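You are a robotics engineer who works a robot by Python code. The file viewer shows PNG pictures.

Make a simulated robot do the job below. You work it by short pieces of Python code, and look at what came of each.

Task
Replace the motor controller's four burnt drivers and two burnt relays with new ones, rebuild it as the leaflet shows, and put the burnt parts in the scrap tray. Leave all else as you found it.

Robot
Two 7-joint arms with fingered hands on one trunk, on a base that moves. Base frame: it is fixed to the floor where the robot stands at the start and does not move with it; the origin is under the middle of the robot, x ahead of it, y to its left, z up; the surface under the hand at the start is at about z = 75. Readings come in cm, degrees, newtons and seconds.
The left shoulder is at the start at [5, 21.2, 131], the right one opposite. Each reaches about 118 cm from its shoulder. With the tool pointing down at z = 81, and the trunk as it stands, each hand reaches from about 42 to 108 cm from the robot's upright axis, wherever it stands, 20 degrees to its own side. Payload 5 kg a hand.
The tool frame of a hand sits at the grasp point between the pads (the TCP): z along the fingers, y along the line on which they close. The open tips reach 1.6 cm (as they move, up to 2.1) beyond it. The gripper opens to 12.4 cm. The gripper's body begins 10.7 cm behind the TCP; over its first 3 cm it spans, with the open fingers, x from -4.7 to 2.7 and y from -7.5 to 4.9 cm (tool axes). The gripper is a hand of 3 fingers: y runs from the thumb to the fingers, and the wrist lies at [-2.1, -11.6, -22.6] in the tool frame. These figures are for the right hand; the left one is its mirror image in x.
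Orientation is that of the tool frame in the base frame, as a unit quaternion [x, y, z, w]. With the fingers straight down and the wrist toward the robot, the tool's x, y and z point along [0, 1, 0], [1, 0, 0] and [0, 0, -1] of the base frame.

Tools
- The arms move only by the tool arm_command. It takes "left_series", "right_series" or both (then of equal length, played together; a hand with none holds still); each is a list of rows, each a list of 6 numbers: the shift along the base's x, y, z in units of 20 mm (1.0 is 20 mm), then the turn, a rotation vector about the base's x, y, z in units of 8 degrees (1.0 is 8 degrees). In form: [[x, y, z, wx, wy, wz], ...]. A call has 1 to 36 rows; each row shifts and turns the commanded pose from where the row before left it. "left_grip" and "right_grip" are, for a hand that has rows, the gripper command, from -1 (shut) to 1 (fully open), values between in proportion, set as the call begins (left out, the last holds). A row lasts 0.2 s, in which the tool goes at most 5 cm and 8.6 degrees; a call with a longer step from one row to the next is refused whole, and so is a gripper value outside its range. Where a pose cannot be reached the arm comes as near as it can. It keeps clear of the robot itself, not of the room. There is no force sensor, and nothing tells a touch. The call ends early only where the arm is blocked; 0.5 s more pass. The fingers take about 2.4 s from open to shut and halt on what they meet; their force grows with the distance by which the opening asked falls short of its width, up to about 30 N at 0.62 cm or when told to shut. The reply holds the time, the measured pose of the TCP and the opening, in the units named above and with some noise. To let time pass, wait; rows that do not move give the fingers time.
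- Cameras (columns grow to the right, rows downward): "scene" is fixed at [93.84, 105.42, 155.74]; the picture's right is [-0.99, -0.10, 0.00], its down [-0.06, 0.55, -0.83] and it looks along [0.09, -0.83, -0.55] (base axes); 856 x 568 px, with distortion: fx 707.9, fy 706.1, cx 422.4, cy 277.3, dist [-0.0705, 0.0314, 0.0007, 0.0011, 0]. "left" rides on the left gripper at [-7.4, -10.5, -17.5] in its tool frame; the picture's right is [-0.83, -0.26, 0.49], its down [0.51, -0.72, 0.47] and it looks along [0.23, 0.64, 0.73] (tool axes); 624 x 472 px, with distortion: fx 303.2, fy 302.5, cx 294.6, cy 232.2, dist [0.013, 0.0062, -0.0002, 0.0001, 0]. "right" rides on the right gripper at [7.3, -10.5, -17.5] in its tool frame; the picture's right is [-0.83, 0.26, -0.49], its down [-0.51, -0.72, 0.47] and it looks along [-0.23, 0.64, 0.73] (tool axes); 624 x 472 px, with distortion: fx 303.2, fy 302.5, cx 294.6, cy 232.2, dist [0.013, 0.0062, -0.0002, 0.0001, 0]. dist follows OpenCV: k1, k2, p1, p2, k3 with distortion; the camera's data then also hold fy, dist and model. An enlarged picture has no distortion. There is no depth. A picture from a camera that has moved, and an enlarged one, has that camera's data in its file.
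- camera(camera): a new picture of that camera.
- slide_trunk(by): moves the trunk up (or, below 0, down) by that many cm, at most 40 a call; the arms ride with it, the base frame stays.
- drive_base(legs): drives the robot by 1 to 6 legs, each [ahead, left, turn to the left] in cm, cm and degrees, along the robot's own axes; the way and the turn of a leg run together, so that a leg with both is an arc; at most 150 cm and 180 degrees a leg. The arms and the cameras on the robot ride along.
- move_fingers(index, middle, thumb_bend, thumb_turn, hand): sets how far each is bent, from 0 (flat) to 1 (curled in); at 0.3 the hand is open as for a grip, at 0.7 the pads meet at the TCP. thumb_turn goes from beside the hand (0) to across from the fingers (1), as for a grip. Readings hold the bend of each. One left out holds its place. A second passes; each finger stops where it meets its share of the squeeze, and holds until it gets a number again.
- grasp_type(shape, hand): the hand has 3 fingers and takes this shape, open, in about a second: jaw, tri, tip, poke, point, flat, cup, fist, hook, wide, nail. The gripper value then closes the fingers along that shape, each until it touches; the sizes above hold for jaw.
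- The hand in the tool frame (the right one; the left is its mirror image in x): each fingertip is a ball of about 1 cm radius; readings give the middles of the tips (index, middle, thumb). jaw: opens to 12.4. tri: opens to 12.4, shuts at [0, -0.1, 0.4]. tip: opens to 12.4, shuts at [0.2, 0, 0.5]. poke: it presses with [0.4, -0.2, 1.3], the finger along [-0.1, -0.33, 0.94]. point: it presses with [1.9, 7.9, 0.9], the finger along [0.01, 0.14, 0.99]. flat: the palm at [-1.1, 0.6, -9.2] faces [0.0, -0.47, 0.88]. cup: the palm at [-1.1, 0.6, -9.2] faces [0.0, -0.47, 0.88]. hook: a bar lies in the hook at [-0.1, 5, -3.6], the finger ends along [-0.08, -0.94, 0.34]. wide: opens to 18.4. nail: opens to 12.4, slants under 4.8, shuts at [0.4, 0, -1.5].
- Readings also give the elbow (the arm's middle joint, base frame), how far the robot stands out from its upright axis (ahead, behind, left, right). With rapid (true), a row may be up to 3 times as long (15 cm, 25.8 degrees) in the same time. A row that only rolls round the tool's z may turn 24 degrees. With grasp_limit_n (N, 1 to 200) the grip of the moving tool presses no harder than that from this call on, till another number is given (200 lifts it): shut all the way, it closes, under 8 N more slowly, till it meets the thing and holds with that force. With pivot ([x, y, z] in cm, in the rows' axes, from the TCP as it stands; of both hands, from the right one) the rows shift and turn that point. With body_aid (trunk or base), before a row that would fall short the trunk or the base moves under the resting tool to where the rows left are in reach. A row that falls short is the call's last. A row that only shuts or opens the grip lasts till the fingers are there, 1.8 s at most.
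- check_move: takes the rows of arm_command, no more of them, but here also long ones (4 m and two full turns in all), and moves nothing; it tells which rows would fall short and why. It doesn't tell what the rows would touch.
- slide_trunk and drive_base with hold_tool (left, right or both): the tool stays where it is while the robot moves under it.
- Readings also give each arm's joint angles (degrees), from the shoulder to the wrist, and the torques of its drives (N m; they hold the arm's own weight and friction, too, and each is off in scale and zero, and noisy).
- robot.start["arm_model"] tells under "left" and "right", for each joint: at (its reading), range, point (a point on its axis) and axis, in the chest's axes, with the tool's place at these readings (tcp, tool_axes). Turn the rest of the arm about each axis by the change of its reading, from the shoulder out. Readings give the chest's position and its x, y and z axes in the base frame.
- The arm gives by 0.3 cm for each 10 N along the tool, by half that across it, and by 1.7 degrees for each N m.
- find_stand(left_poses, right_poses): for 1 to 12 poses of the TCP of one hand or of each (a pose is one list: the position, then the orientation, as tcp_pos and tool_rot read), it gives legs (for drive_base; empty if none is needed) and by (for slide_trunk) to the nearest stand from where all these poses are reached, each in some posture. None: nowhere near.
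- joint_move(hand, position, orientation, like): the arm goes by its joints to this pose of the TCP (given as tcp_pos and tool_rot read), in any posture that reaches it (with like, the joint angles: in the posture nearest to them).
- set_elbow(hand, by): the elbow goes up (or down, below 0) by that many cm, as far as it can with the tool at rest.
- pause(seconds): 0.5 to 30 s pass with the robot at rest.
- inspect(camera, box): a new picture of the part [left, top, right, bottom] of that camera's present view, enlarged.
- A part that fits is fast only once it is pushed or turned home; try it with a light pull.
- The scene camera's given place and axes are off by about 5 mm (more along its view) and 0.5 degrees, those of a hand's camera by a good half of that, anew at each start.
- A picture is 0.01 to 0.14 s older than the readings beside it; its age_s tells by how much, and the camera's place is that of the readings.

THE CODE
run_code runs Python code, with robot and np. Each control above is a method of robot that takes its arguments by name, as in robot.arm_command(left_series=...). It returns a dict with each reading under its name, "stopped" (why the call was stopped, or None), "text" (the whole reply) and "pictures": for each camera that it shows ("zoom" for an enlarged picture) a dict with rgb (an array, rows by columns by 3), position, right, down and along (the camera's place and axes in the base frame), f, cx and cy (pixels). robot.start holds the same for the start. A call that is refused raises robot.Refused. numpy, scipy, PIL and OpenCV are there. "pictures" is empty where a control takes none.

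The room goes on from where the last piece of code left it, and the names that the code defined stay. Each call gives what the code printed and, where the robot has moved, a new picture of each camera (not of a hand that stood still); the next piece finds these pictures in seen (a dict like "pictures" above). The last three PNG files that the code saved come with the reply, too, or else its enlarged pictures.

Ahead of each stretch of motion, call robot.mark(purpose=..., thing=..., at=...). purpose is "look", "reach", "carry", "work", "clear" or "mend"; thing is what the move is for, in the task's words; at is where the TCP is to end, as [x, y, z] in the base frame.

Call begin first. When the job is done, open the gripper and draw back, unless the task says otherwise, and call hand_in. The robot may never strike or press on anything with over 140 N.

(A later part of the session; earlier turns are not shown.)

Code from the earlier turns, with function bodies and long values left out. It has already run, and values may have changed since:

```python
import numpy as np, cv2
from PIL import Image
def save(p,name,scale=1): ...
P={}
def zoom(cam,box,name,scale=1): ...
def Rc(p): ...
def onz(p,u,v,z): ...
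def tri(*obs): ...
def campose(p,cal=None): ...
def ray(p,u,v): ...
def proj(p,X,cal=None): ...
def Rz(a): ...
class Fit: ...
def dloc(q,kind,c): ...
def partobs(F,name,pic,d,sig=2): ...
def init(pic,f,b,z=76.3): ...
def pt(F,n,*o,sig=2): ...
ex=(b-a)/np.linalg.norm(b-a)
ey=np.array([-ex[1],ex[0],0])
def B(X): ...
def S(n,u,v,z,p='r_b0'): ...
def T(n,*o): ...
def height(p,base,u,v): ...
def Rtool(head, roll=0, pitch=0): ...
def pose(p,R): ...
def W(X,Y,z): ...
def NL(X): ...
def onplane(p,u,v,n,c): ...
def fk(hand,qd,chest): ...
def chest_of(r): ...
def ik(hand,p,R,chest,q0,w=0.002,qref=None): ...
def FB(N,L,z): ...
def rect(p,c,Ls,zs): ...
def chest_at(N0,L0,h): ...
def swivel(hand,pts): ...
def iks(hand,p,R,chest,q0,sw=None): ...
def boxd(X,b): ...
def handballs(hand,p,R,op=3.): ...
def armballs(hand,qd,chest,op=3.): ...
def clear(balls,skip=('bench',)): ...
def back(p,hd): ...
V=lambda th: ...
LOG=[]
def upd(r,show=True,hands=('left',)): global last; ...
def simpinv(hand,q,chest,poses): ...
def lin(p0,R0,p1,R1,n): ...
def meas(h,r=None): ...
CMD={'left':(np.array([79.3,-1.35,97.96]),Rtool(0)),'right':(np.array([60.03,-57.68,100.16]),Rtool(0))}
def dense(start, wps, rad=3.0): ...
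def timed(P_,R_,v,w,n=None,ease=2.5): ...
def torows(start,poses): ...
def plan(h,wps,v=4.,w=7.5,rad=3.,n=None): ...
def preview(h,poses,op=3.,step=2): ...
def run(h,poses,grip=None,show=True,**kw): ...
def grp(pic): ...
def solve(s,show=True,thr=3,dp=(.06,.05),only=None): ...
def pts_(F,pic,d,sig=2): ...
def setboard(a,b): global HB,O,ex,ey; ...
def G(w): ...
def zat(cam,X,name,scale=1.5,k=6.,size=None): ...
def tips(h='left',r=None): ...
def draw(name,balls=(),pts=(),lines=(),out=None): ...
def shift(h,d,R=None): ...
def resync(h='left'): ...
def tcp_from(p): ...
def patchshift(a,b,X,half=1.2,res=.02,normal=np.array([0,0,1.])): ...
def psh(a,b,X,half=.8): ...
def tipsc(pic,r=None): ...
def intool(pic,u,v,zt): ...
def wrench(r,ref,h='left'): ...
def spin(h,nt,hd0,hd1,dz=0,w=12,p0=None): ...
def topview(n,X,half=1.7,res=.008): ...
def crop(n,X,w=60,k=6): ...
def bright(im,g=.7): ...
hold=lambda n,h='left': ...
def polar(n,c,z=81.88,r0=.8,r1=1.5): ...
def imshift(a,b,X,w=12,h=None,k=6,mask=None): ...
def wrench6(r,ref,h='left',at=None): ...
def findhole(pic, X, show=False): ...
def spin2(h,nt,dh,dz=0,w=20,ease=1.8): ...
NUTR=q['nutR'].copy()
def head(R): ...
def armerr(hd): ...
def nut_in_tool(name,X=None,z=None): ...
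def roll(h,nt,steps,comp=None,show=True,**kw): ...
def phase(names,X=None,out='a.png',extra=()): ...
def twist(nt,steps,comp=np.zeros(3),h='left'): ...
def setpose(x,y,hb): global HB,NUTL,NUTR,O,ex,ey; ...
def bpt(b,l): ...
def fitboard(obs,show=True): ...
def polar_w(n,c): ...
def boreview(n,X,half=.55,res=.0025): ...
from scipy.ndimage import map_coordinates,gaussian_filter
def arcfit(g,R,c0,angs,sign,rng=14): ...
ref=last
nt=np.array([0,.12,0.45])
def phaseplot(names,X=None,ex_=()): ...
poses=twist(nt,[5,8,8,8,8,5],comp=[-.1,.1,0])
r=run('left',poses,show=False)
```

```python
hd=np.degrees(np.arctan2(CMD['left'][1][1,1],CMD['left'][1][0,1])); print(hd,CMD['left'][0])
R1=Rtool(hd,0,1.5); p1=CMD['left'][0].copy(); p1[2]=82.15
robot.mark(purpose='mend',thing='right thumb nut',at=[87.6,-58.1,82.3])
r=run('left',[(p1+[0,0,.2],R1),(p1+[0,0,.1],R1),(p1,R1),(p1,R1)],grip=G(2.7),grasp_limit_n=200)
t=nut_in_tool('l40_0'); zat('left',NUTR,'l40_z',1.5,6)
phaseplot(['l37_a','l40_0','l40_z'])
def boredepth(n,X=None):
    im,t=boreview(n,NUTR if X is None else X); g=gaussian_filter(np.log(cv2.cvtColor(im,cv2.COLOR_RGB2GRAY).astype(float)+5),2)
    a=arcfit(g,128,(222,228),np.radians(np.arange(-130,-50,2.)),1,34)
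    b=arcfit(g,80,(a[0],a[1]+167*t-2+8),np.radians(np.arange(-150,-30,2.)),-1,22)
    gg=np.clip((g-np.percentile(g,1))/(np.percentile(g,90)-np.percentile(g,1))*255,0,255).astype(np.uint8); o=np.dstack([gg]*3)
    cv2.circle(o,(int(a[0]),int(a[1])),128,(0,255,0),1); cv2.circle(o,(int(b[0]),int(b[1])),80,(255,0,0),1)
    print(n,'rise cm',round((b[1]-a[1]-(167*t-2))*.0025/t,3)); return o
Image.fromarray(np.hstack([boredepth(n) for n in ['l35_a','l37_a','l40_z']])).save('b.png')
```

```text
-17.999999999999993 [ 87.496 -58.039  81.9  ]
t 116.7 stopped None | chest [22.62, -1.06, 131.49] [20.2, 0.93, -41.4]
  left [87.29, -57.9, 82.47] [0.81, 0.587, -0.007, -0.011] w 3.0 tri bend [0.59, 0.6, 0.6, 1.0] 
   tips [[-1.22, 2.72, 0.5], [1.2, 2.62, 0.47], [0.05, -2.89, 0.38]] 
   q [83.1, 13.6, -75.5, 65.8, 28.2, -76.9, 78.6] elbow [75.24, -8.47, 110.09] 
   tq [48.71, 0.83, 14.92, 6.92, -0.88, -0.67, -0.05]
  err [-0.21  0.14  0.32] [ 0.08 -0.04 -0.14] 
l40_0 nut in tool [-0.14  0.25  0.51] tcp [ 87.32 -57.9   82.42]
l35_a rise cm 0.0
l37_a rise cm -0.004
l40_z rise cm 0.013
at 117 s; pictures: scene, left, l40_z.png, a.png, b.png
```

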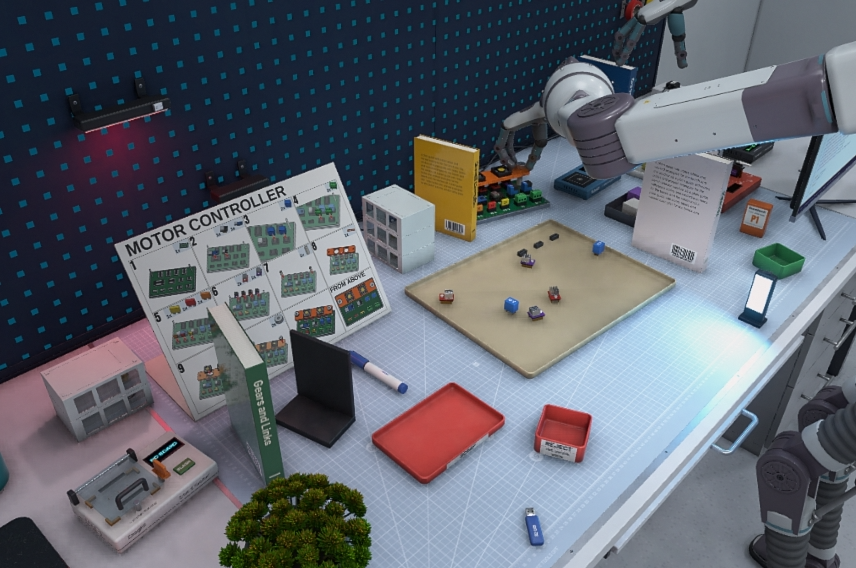

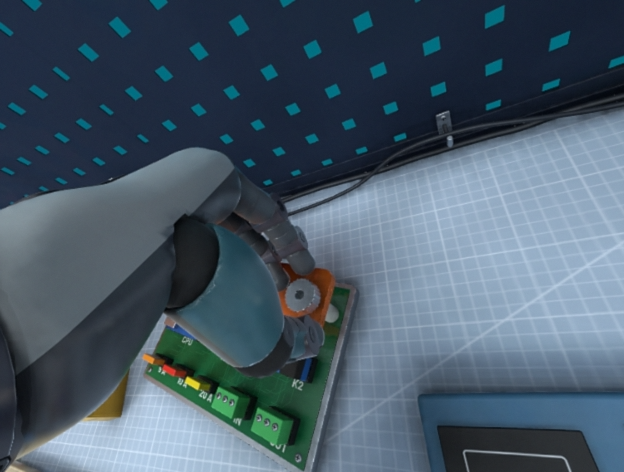

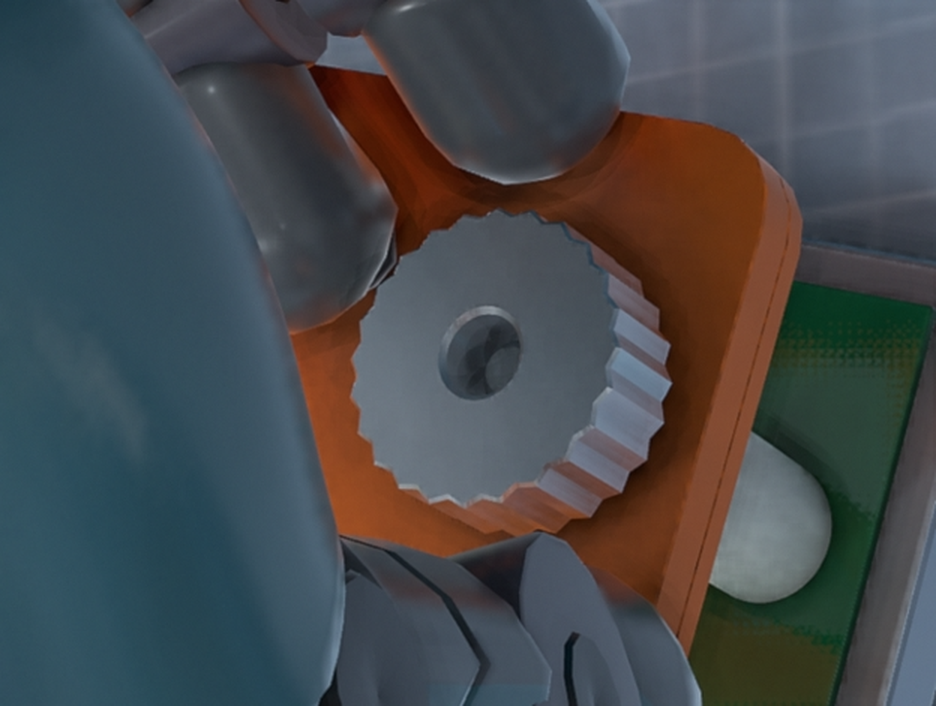

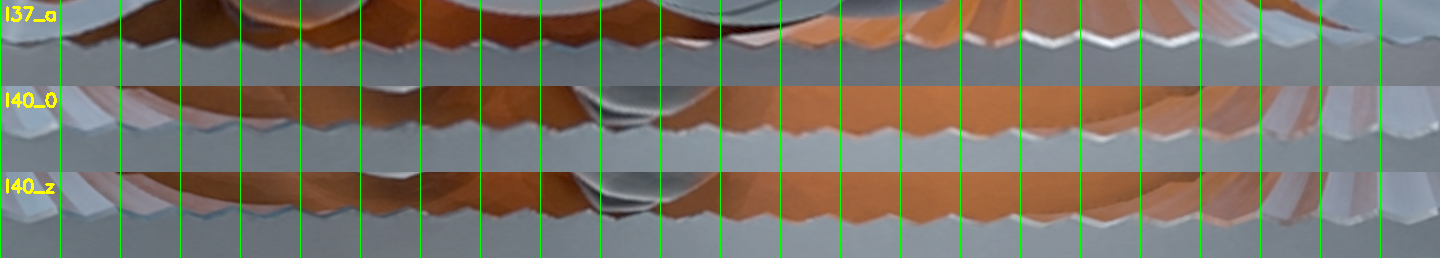

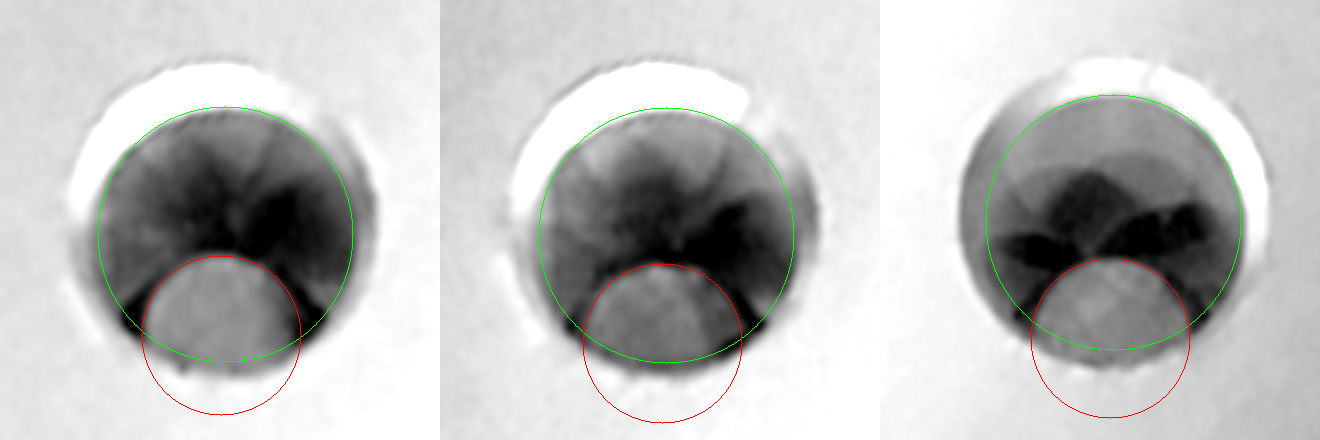

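```python
robot.mark(purpose='work',thing='right thumb nut',at=[87.5,-58.1,82.3])
r=run('left',[shift('left',[.13,-.15,-.1])]*4,grip=G(.95))
print(wrench(last,LOG[-2])[0]); nut_in_tool('l41_0')
for k in range(1,6):
    r=run('left',twist(nt,[-4.],comp=[.01,-.01,0]),show=False); print(r['left_grip_width'],np.array(r['left_fingertips']).tolist())
    nut_in_tool('l41_%d'%k)
phaseplot(['l40_0']+['l41_%d'%k for k in range(6)],ex_=['l41_0','l41_3','l41_5'])
```

```text
t 118.0 stopped None | chest [22.6, -0.88, 131.47] [20.19, 0.93, -41.4]
  left [87.19, -58.01, 82.41] [0.809, 0.587, -0.008, -0.01] w 1.15 tri bend [0.68, 0.7, 0.67, 1.0] 
   tips [[-1.16, 1.35, 0.45], [1.37, 1.12, 0.31], [-0.11, -1.2, 0.21]] 
   q [83.0, 13.5, -75.5, 65.6, 28.3, -76.7, 78.5] elbow [75.01, -8.7, 109.94] 
   tq [50.88, 5.31, 15.7, 4.33, -2.28, -0.46, 0.05]
  err [-0.44  0.18  0.36] [-0.08 -0.01 -0.07] 
[ 6.665 -2.059 -1.02 ]
l41_0 nut in tool [0.09 0.45 0.55] tcp [ 87.04 -57.91  82.47]
  err [-0.3   0.29  0.43] [-0.12  0.01 -0.01] 
1.09 [[-1.34, 1.42, 0.53], [1.31, 1.13, 0.27], [-0.14, -1.53, 0.3]]
l41_1 nut in tool [-0.06  0.24  0.57] tcp [ 87.3  -57.81  82.48]
  err [-0.23  0.13  0.39] [-0.3  -0.18  0.43] 
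1.1 [[-1.34, 1.42, 0.53], [1.36, 1.31, 0.34], [-0.17, -1.87, 0.43]]
l41_2 nut in tool [-0.02  0.07  0.48] tcp [ 87.44 -57.97  82.39]
  err [-0.26  0.11  0.43] [-0.34 -0.4   0.16] 
0.91 [[-1.23, 1.41, 0.58], [1.36, 1.31, 0.34], [-0.11, -1.69, 0.33]]
l41_3 nut in tool [-0.01  0.04  0.48] tcp [ 87.52 -57.97  82.38]
  err [-0.11  0.14  0.33] [-0.1  -0.2  -0.21] 
0.97 [[-1.23, 1.41, 0.58], [1.22, 1.38, 0.45], [-0.02, -1.78, 0.42]]
l41_4 nut in tool [0.05 0.07 0.53] tcp [ 87.47 -58.05  82.43]
  err [-0.11  0.2   0.37] [-0.25  0.04 -0.05] 
0.86 [[-1.27, 1.48, 0.49], [1.22, 1.38, 0.45], [-0.03, -1.95, 0.4]]
l41_5 nut in tool [-0.03  0.11  0.54] tcp [ 87.4  -57.97  82.44]
at 122 s; pictures: scene, left, l41_4.png, l41_5.png, a.png
```

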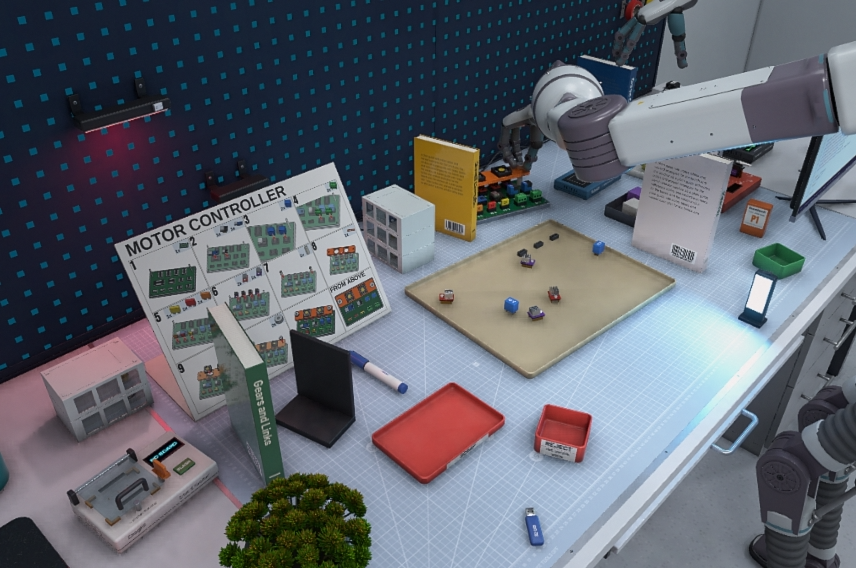

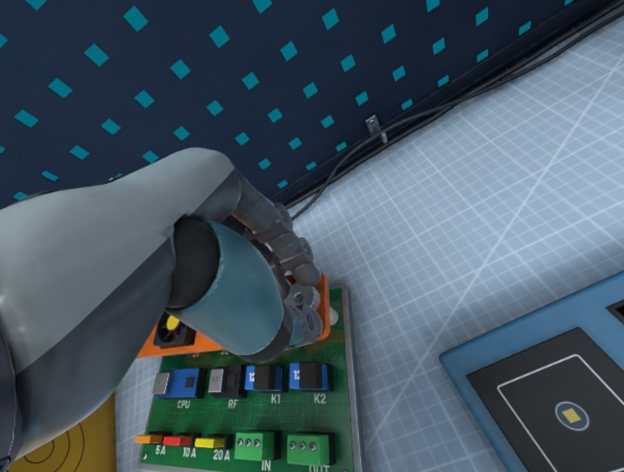

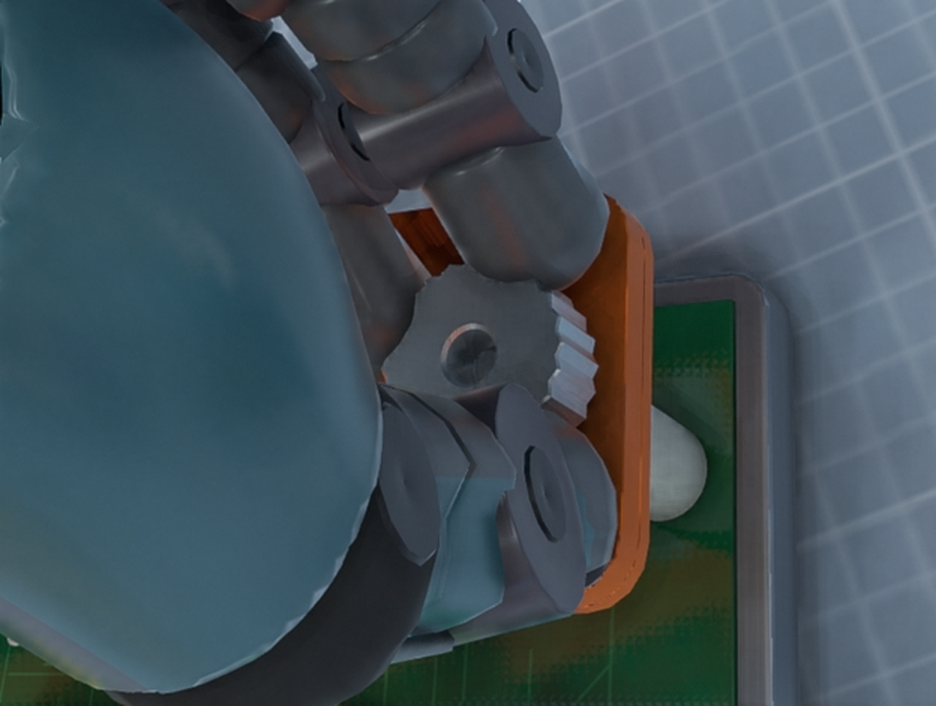

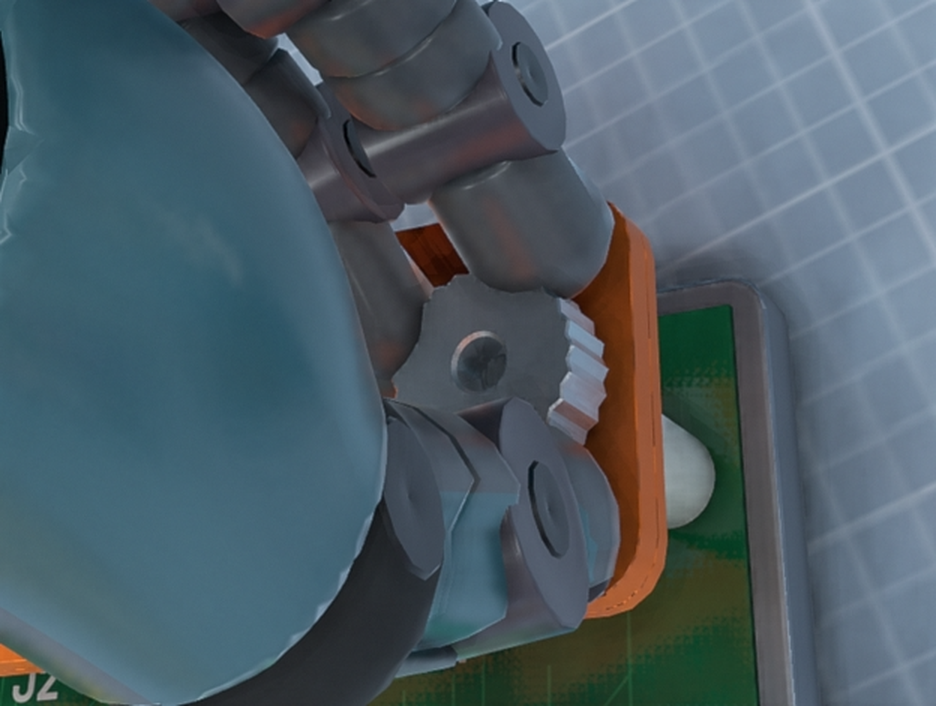

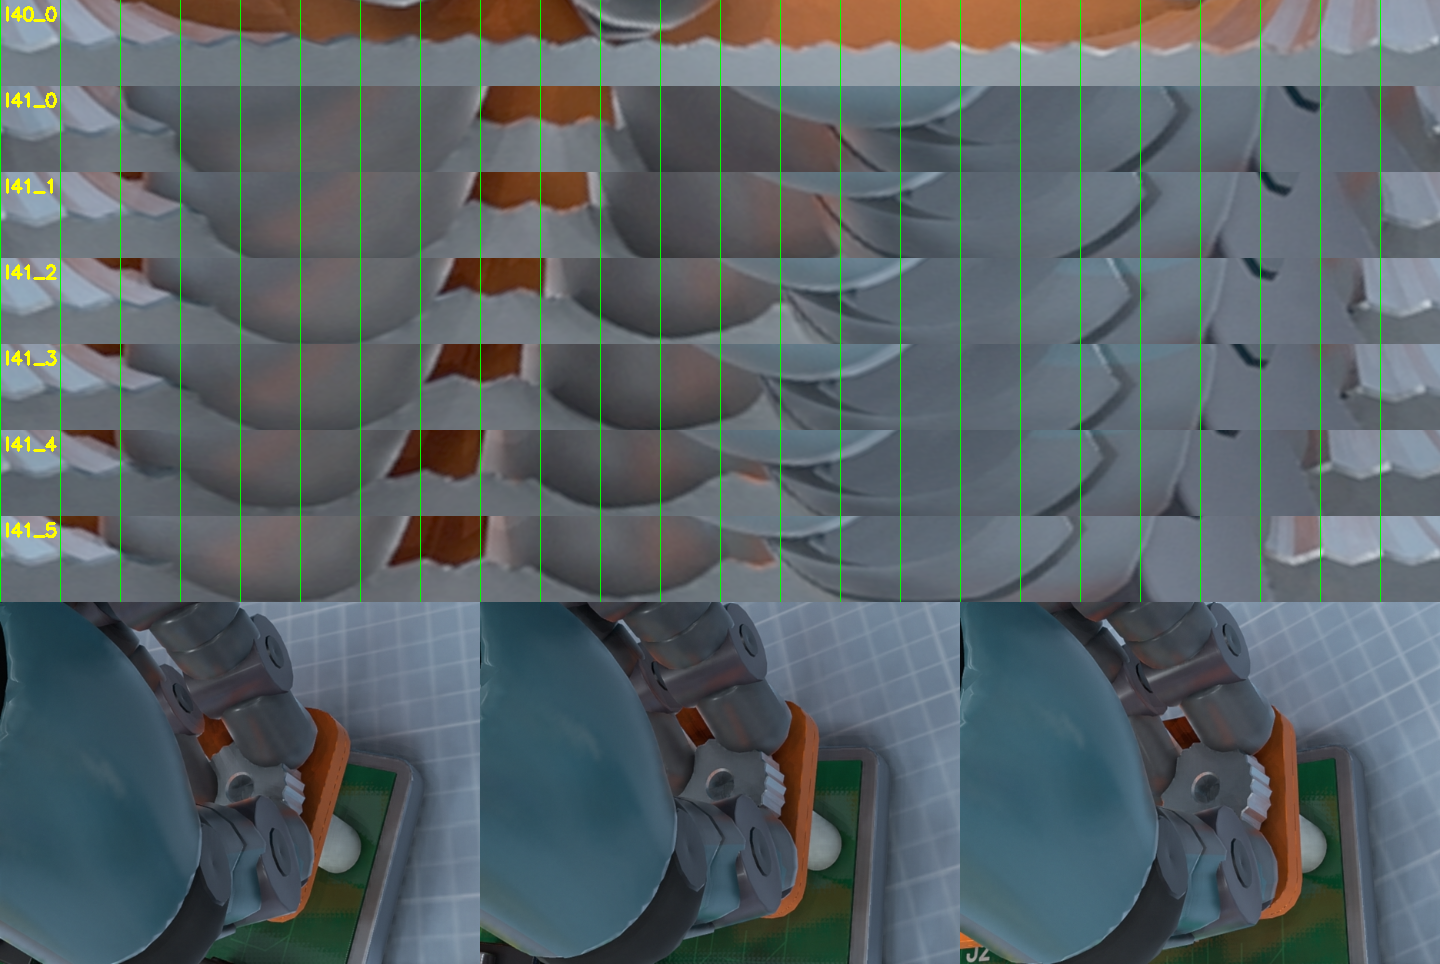

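```python
ims=[]
for n in ['l40_0']+['l41_%d'%k for k in range(6)]:
    h=findhole(n,NUTR); o=bright(topview(n,h,1.5,.008),.55).copy(); c=o.shape[0]/2
    cv2.circle(o,(int(c),int(c)),int(.37/.008),(255,0,0),1)
    for a in np.radians(np.arange(0,360,15)):
        cv2.line(o,(int(c+1.05/.008*np.cos(a)),int(c-1.05/.008*np.sin(a))),(int(c+1.2/.008*np.cos(a)),int(c-1.2/.008*np.sin(a))),(0,255,0),1)
    cv2.putText(o,n,(5,20),0,.6,(255,255,0),2); ims.append(o)
ims.append(np.zeros_like(o))
Image.fromarray(np.vstack([np.hstack(ims[:4]),np.hstack(ims[4:])])).save('a.png')
```

```text
at 122 s; pictures: a.png
```

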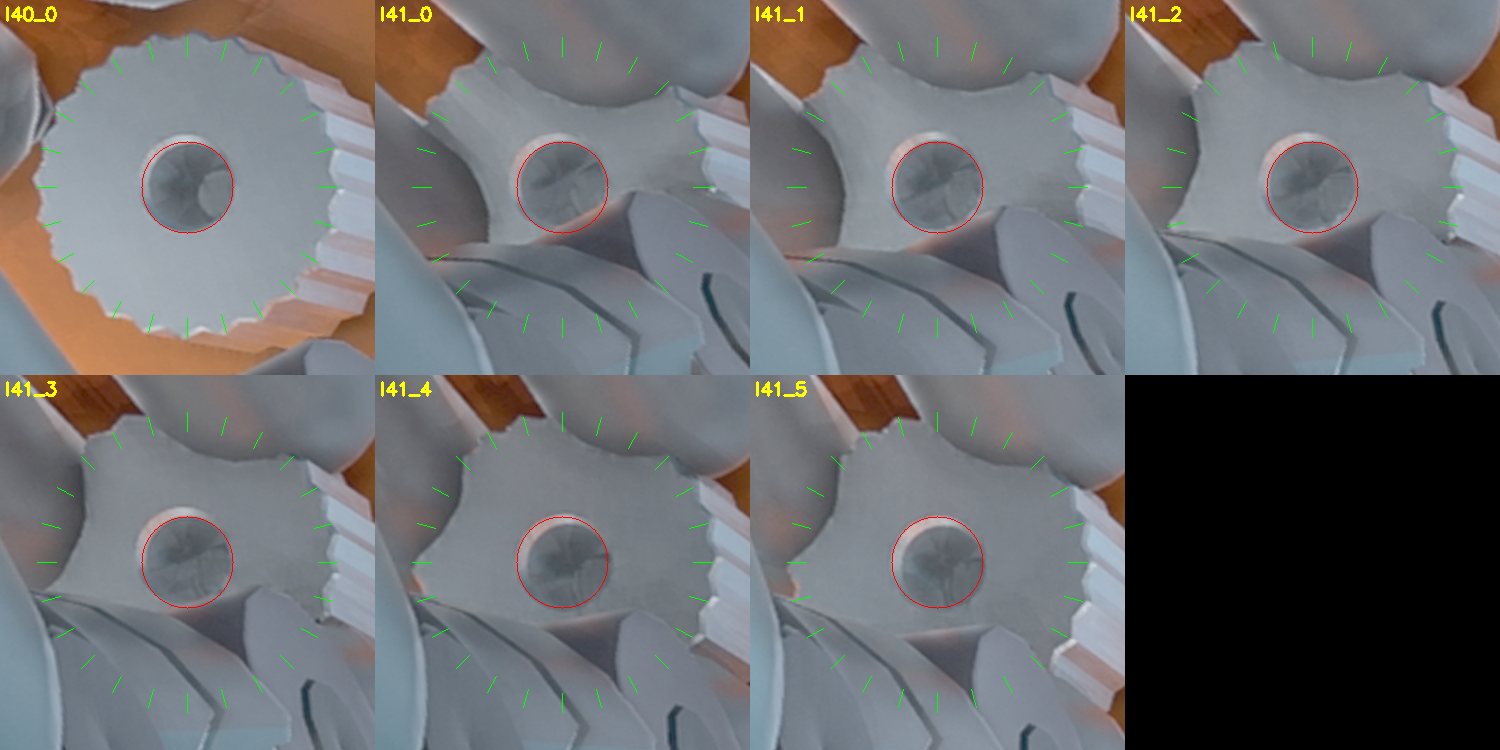

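```python
def hole2(n,X=None,show=None):
    # fit the outer (r .40) and the inner (r .32, lower) edge of the chamfer together on the side away from the camera, and the near outer edge
    X=NUTR if X is None else X; h=findhole(n,X); res=.005
    g=gaussian_filter(np.log(cv2.cvtColor(topview(n,h,.7,res),cv2.COLOR_RGB2GRAY).astype(float)+5),1.5); gy,gx=np.gradient(g); c=g.shape[0]/2
    d=np.array(P[n]['position'])-h; az=np.arctan2(-(d@ey),d@ex); tn=np.hypot(d[0],d[1])/d[2]
    far=az+np.pi+np.radians(np.arange(-75,76,3.)); best=None
    def sc(cx,cy,R,an,sg):
        xs=cx+R/res*np.cos(an); ys=cy+R/res*np.sin(an); s=(map_coordinates(gx,[ys,xs],order=1)*np.cos(an)+map_coordinates(gy,[ys,xs],order=1)*np.sin(an))*sg
        return np.sum(np.sign(s)*np.sqrt(np.abs(s)))
    for cy in np.arange(c-24,c+24,1.):
        for cx in np.arange(c-24,c+24,1.):
            s=sc(cx+.045*tn/res*np.cos(az),cy+.045*tn/res*np.sin(az),.325,far,1)+.7*sc(cx,cy,.385,far,-1)+sc(cx,cy,.38,az+np.radians(np.arange(-70,71,3.)),1)
            if best is None or s>best[0]: best=(s,cx,cy)
    return h+(best[1]-c)*res*ex-(best[2]-c)*res*ey
def phaseplot(names,X=None,ex_=()):
    X=NUTR if X is None else X; rows=[]; tv=[]
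    for n in names:
        h=hole2(n,X); im=bright(polar(n,h,r0=.9,r1=1.5),.6).copy(); cv2.putText(im,n,(5,20),0,.6,(255,255,0),2); rows.append(im)
        o=bright(topview(n,h,.5,.005),.55).copy()[:200,:200]; cv2.circle(o,(100,100),77,(255,0,0),1); tv.append(o)
    im=np.vstack(rows).copy()
    for a in range(0,360,15): cv2.line(im,(a*4,0),(a*4,im.shape[0]),(0,255,0),1)
    e=np.hstack(tv[-7:]); im=np.vstack([im,np.pad(e,((0,0),(0,1440-e.shape[1]),(0,0)))])
    if ex_:
        e=np.hstack([cv2.resize(P[k]['rgb'],(480,362)) for k in ex_]); im=np.vstack([im,np.pad(e,((0,0),(0,1440-e.shape[1]),(0,0)))])
    Image.fromarray(im).save('a.png')
phaseplot(['l37_a']+['l38_%d'%k for k in range(9)]+['l39_0','l40_0']+['l41_%d'%k for k in range(6)])
```

```text
at 122 s; pictures: a.png
```

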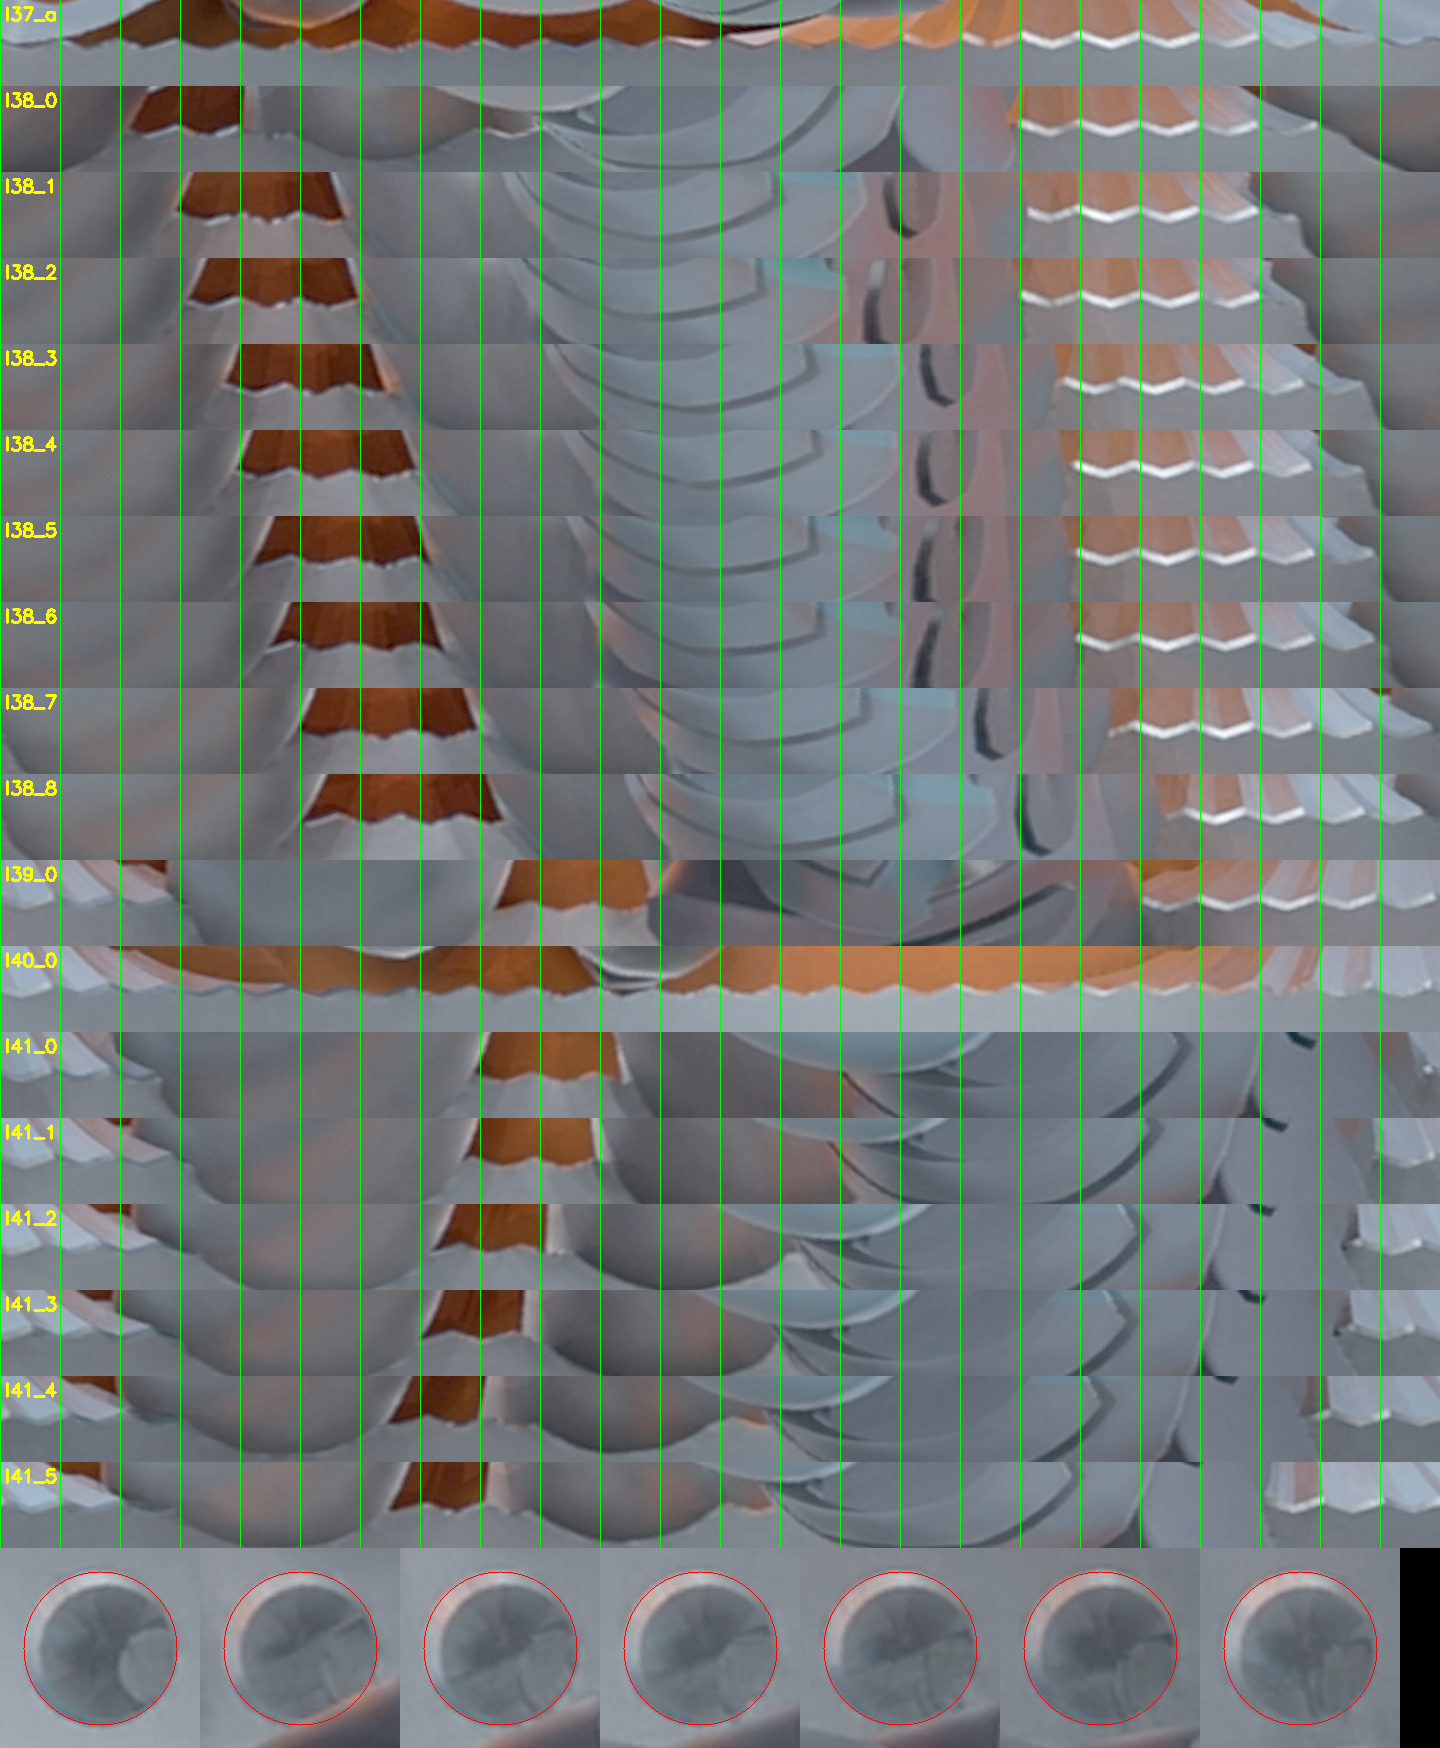

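```python
for k in range(7):
    r=run('left',twist(nt,[5.],comp=[-.01,.01,0]),show=False); print(r['left_grip_width'],np.array(r['left_fingertips']).tolist())
    zat('left',NUTR,'l42_%d'%k,1.5,6)
phaseplot(['l41_5']+['l42_%d'%k for k in range(7)],ex_=['l42_0','l42_3','l42_6'])
```

```text
err [-0.21  0.16  0.39] [-0.3  -0.06 -0.38] 
0.94 [[-1.33, 1.36, 0.52], [1.32, 1.34, 0.35], [-0.03, -1.73, 0.32]]
  err [-0.07  0.01  0.46] [-0.03  0.01  0.16] 
1.0 [[-1.15, 1.39, 0.48], [1.18, 1.51, 0.52], [-0.03, -1.73, 0.32]]
  err [-0.15  0.38  0.45] [-0.07 -0.08 -0.  ] 
0.69 [[-1.3, 1.42, 0.47], [1.26, 1.2, 0.5], [-0.03, -1.73, 0.32]]
  err [-0.16  0.39  0.47] [-0.42 -0.12  0.19] 
0.9 [[-1.3, 1.42, 0.47], [1.22, 1.28, 0.55], [0.08, -1.73, 0.39]]
  err [-0.09  0.28  0.31] [-0.3  -0.41 -0.07] 
0.73 [[-1.3, 1.42, 0.47], [1.29, 1.19, 0.39], [0.21, -1.87, 0.43]]
  err [-0.13  0.26  0.3 ] [ 0.06 -0.04  0.13] 
1.03 [[-1.17, 1.46, 0.54], [1.32, 1.43, 0.5], [0.13, -1.75, 0.39]]
  err [-0.21  0.35  0.5 ] [-0.13 -0.12 -0.16] 
0.68 [[-1.26, 1.5, 0.5], [1.29, 1.05, 0.4], [0.26, -1.59, 0.41]]
at 127 s; pictures: scene, left, l42_5.png, l42_6.png, a.png
```

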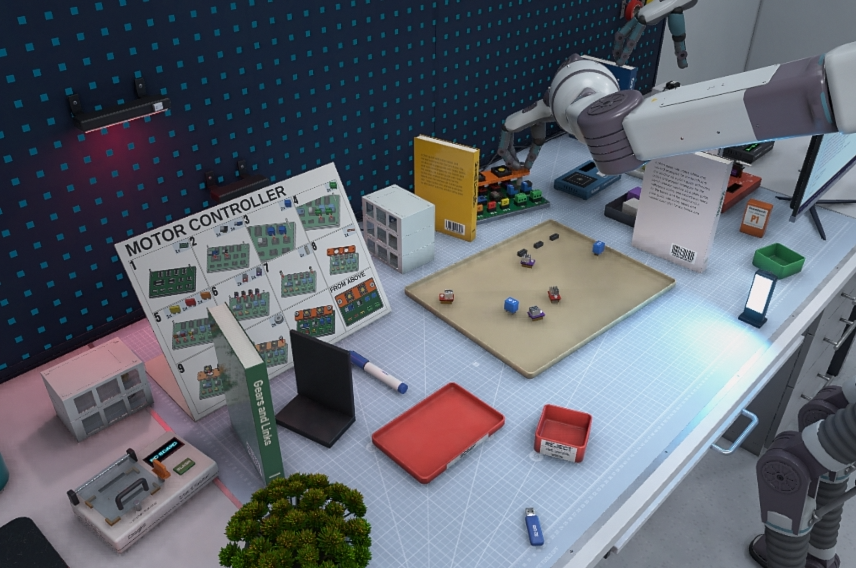

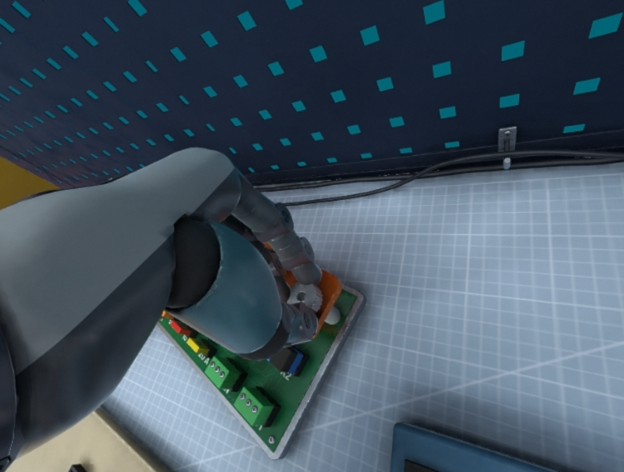

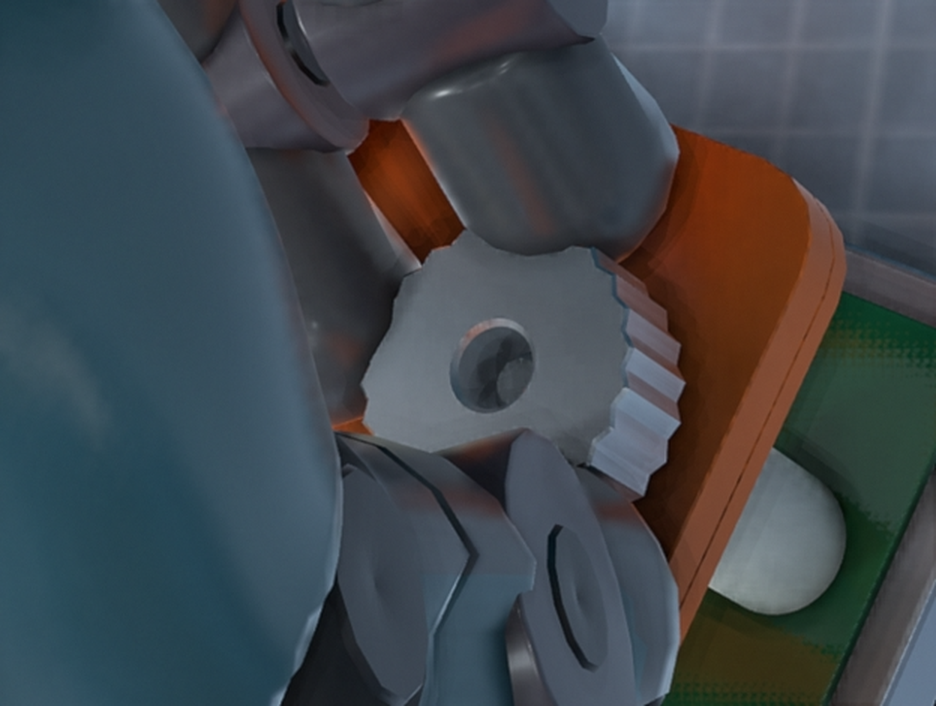

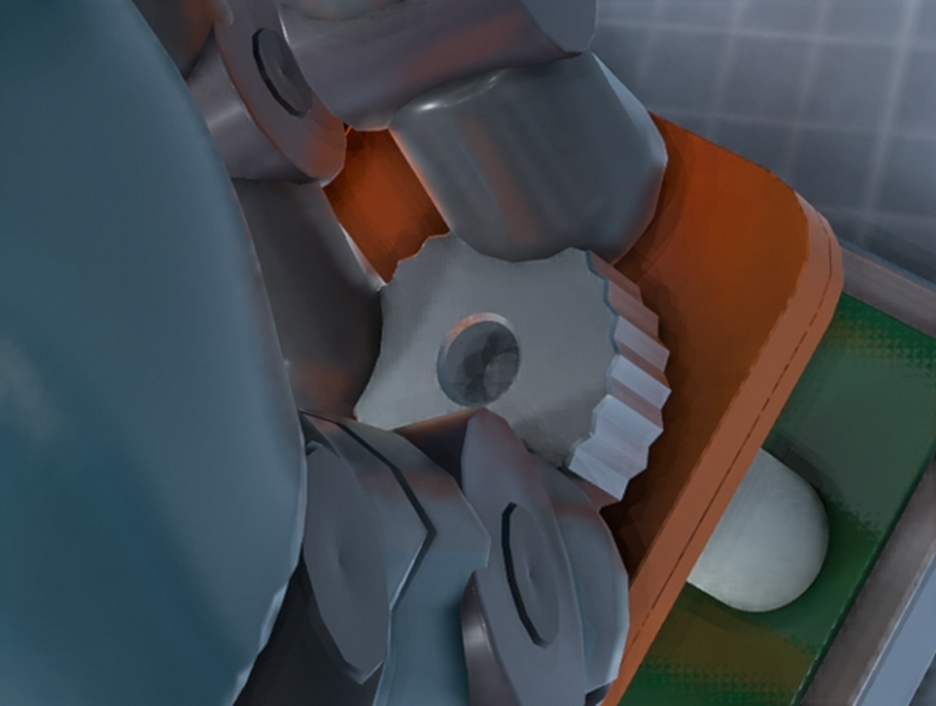

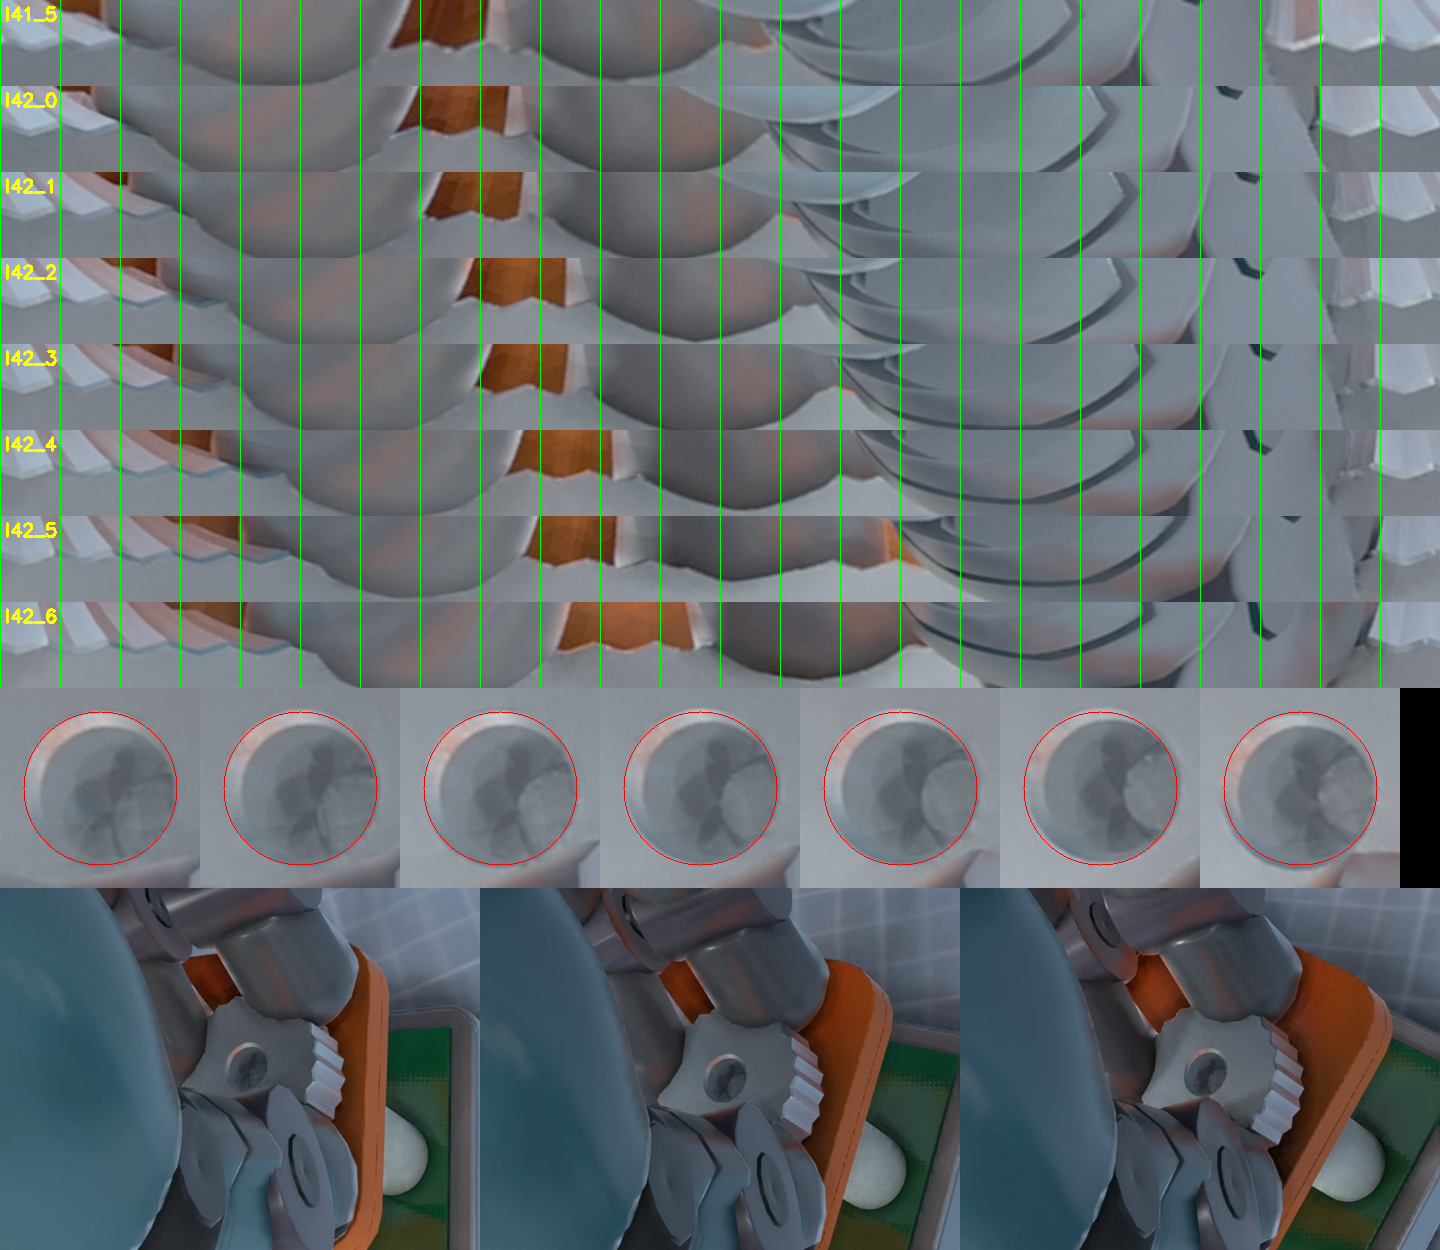

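```python
for k in range(9):
    r=run('left',twist(nt,[-5.],comp=[.01,-.01,0]),show=False); print(r['t'],r['left_grip_width'],np.array(r['left_fingertips']).tolist())
    zat('left',NUTR,'l43_%d'%k,1.5,6)
phaseplot(['l42_6']+['l43_%d'%k for k in range(9)],ex_=['l43_2','l43_5','l43_8'])
```

```text
err [-0.07  0.19  0.45] [-0.2  -0.27  0.14] 
127.9 0.84 [[-1.26, 1.5, 0.5], [1.15, 1.33, 0.59], [0.06, -1.75, 0.33]]
  err [-0.03  0.19  0.48] [-0.18 -0.01 -0.32] 
128.7 0.98 [[-1.26, 1.5, 0.5], [1.29, 1.38, 0.42], [0.15, -1.8, 0.34]]
  err [-0.07  0.2   0.49] [-0.26 -0.15  0.02] 
129.5 0.79 [[-1.21, 1.44, 0.45], [1.18, 1.32, 0.5], [0.15, -1.8, 0.34]]
  err [0.02 0.27 0.41] [ 0.21 -0.3  -0.01] 
130.2 0.94 [[-1.34, 1.54, 0.56], [1.18, 1.32, 0.5], [0.15, -1.8, 0.34]]
  err [-0.03  0.26  0.41] [-0.07 -0.15  0.16] 
131.0 0.85 [[-1.2, 1.49, 0.52], [1.29, 1.32, 0.45], [0.15, -1.8, 0.34]]
  err [-0.03  0.23  0.43] [-0.25  0.09  0.13] 
131.8 0.76 [[-1.34, 1.45, 0.55], [1.2, 1.23, 0.42], [-0.02, -1.73, 0.41]]
  err [-0.16  0.24  0.4 ] [-0.15 -0.16 -0.05] 
132.6 0.9 [[-1.2, 1.55, 0.56], [1.17, 1.33, 0.52], [0.04, -1.79, 0.37]]
  err [-0.19  0.22  0.4 ] [-0.26 -0.27  0.18] 
133.3 0.91 [[-1.2, 1.55, 0.56], [1.34, 1.24, 0.43], [0.15, -1.75, 0.38]]
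  err [-0.19  0.2   0.38] [-0.37  0.26 -0.01] 
134.1 0.92 [[-1.24, 1.33, 0.51], [1.17, 1.31, 0.42], [0.07, -1.79, 0.36]]
at 134 s; pictures: scene, left, l43_7.png, l43_8.png, a.png
```

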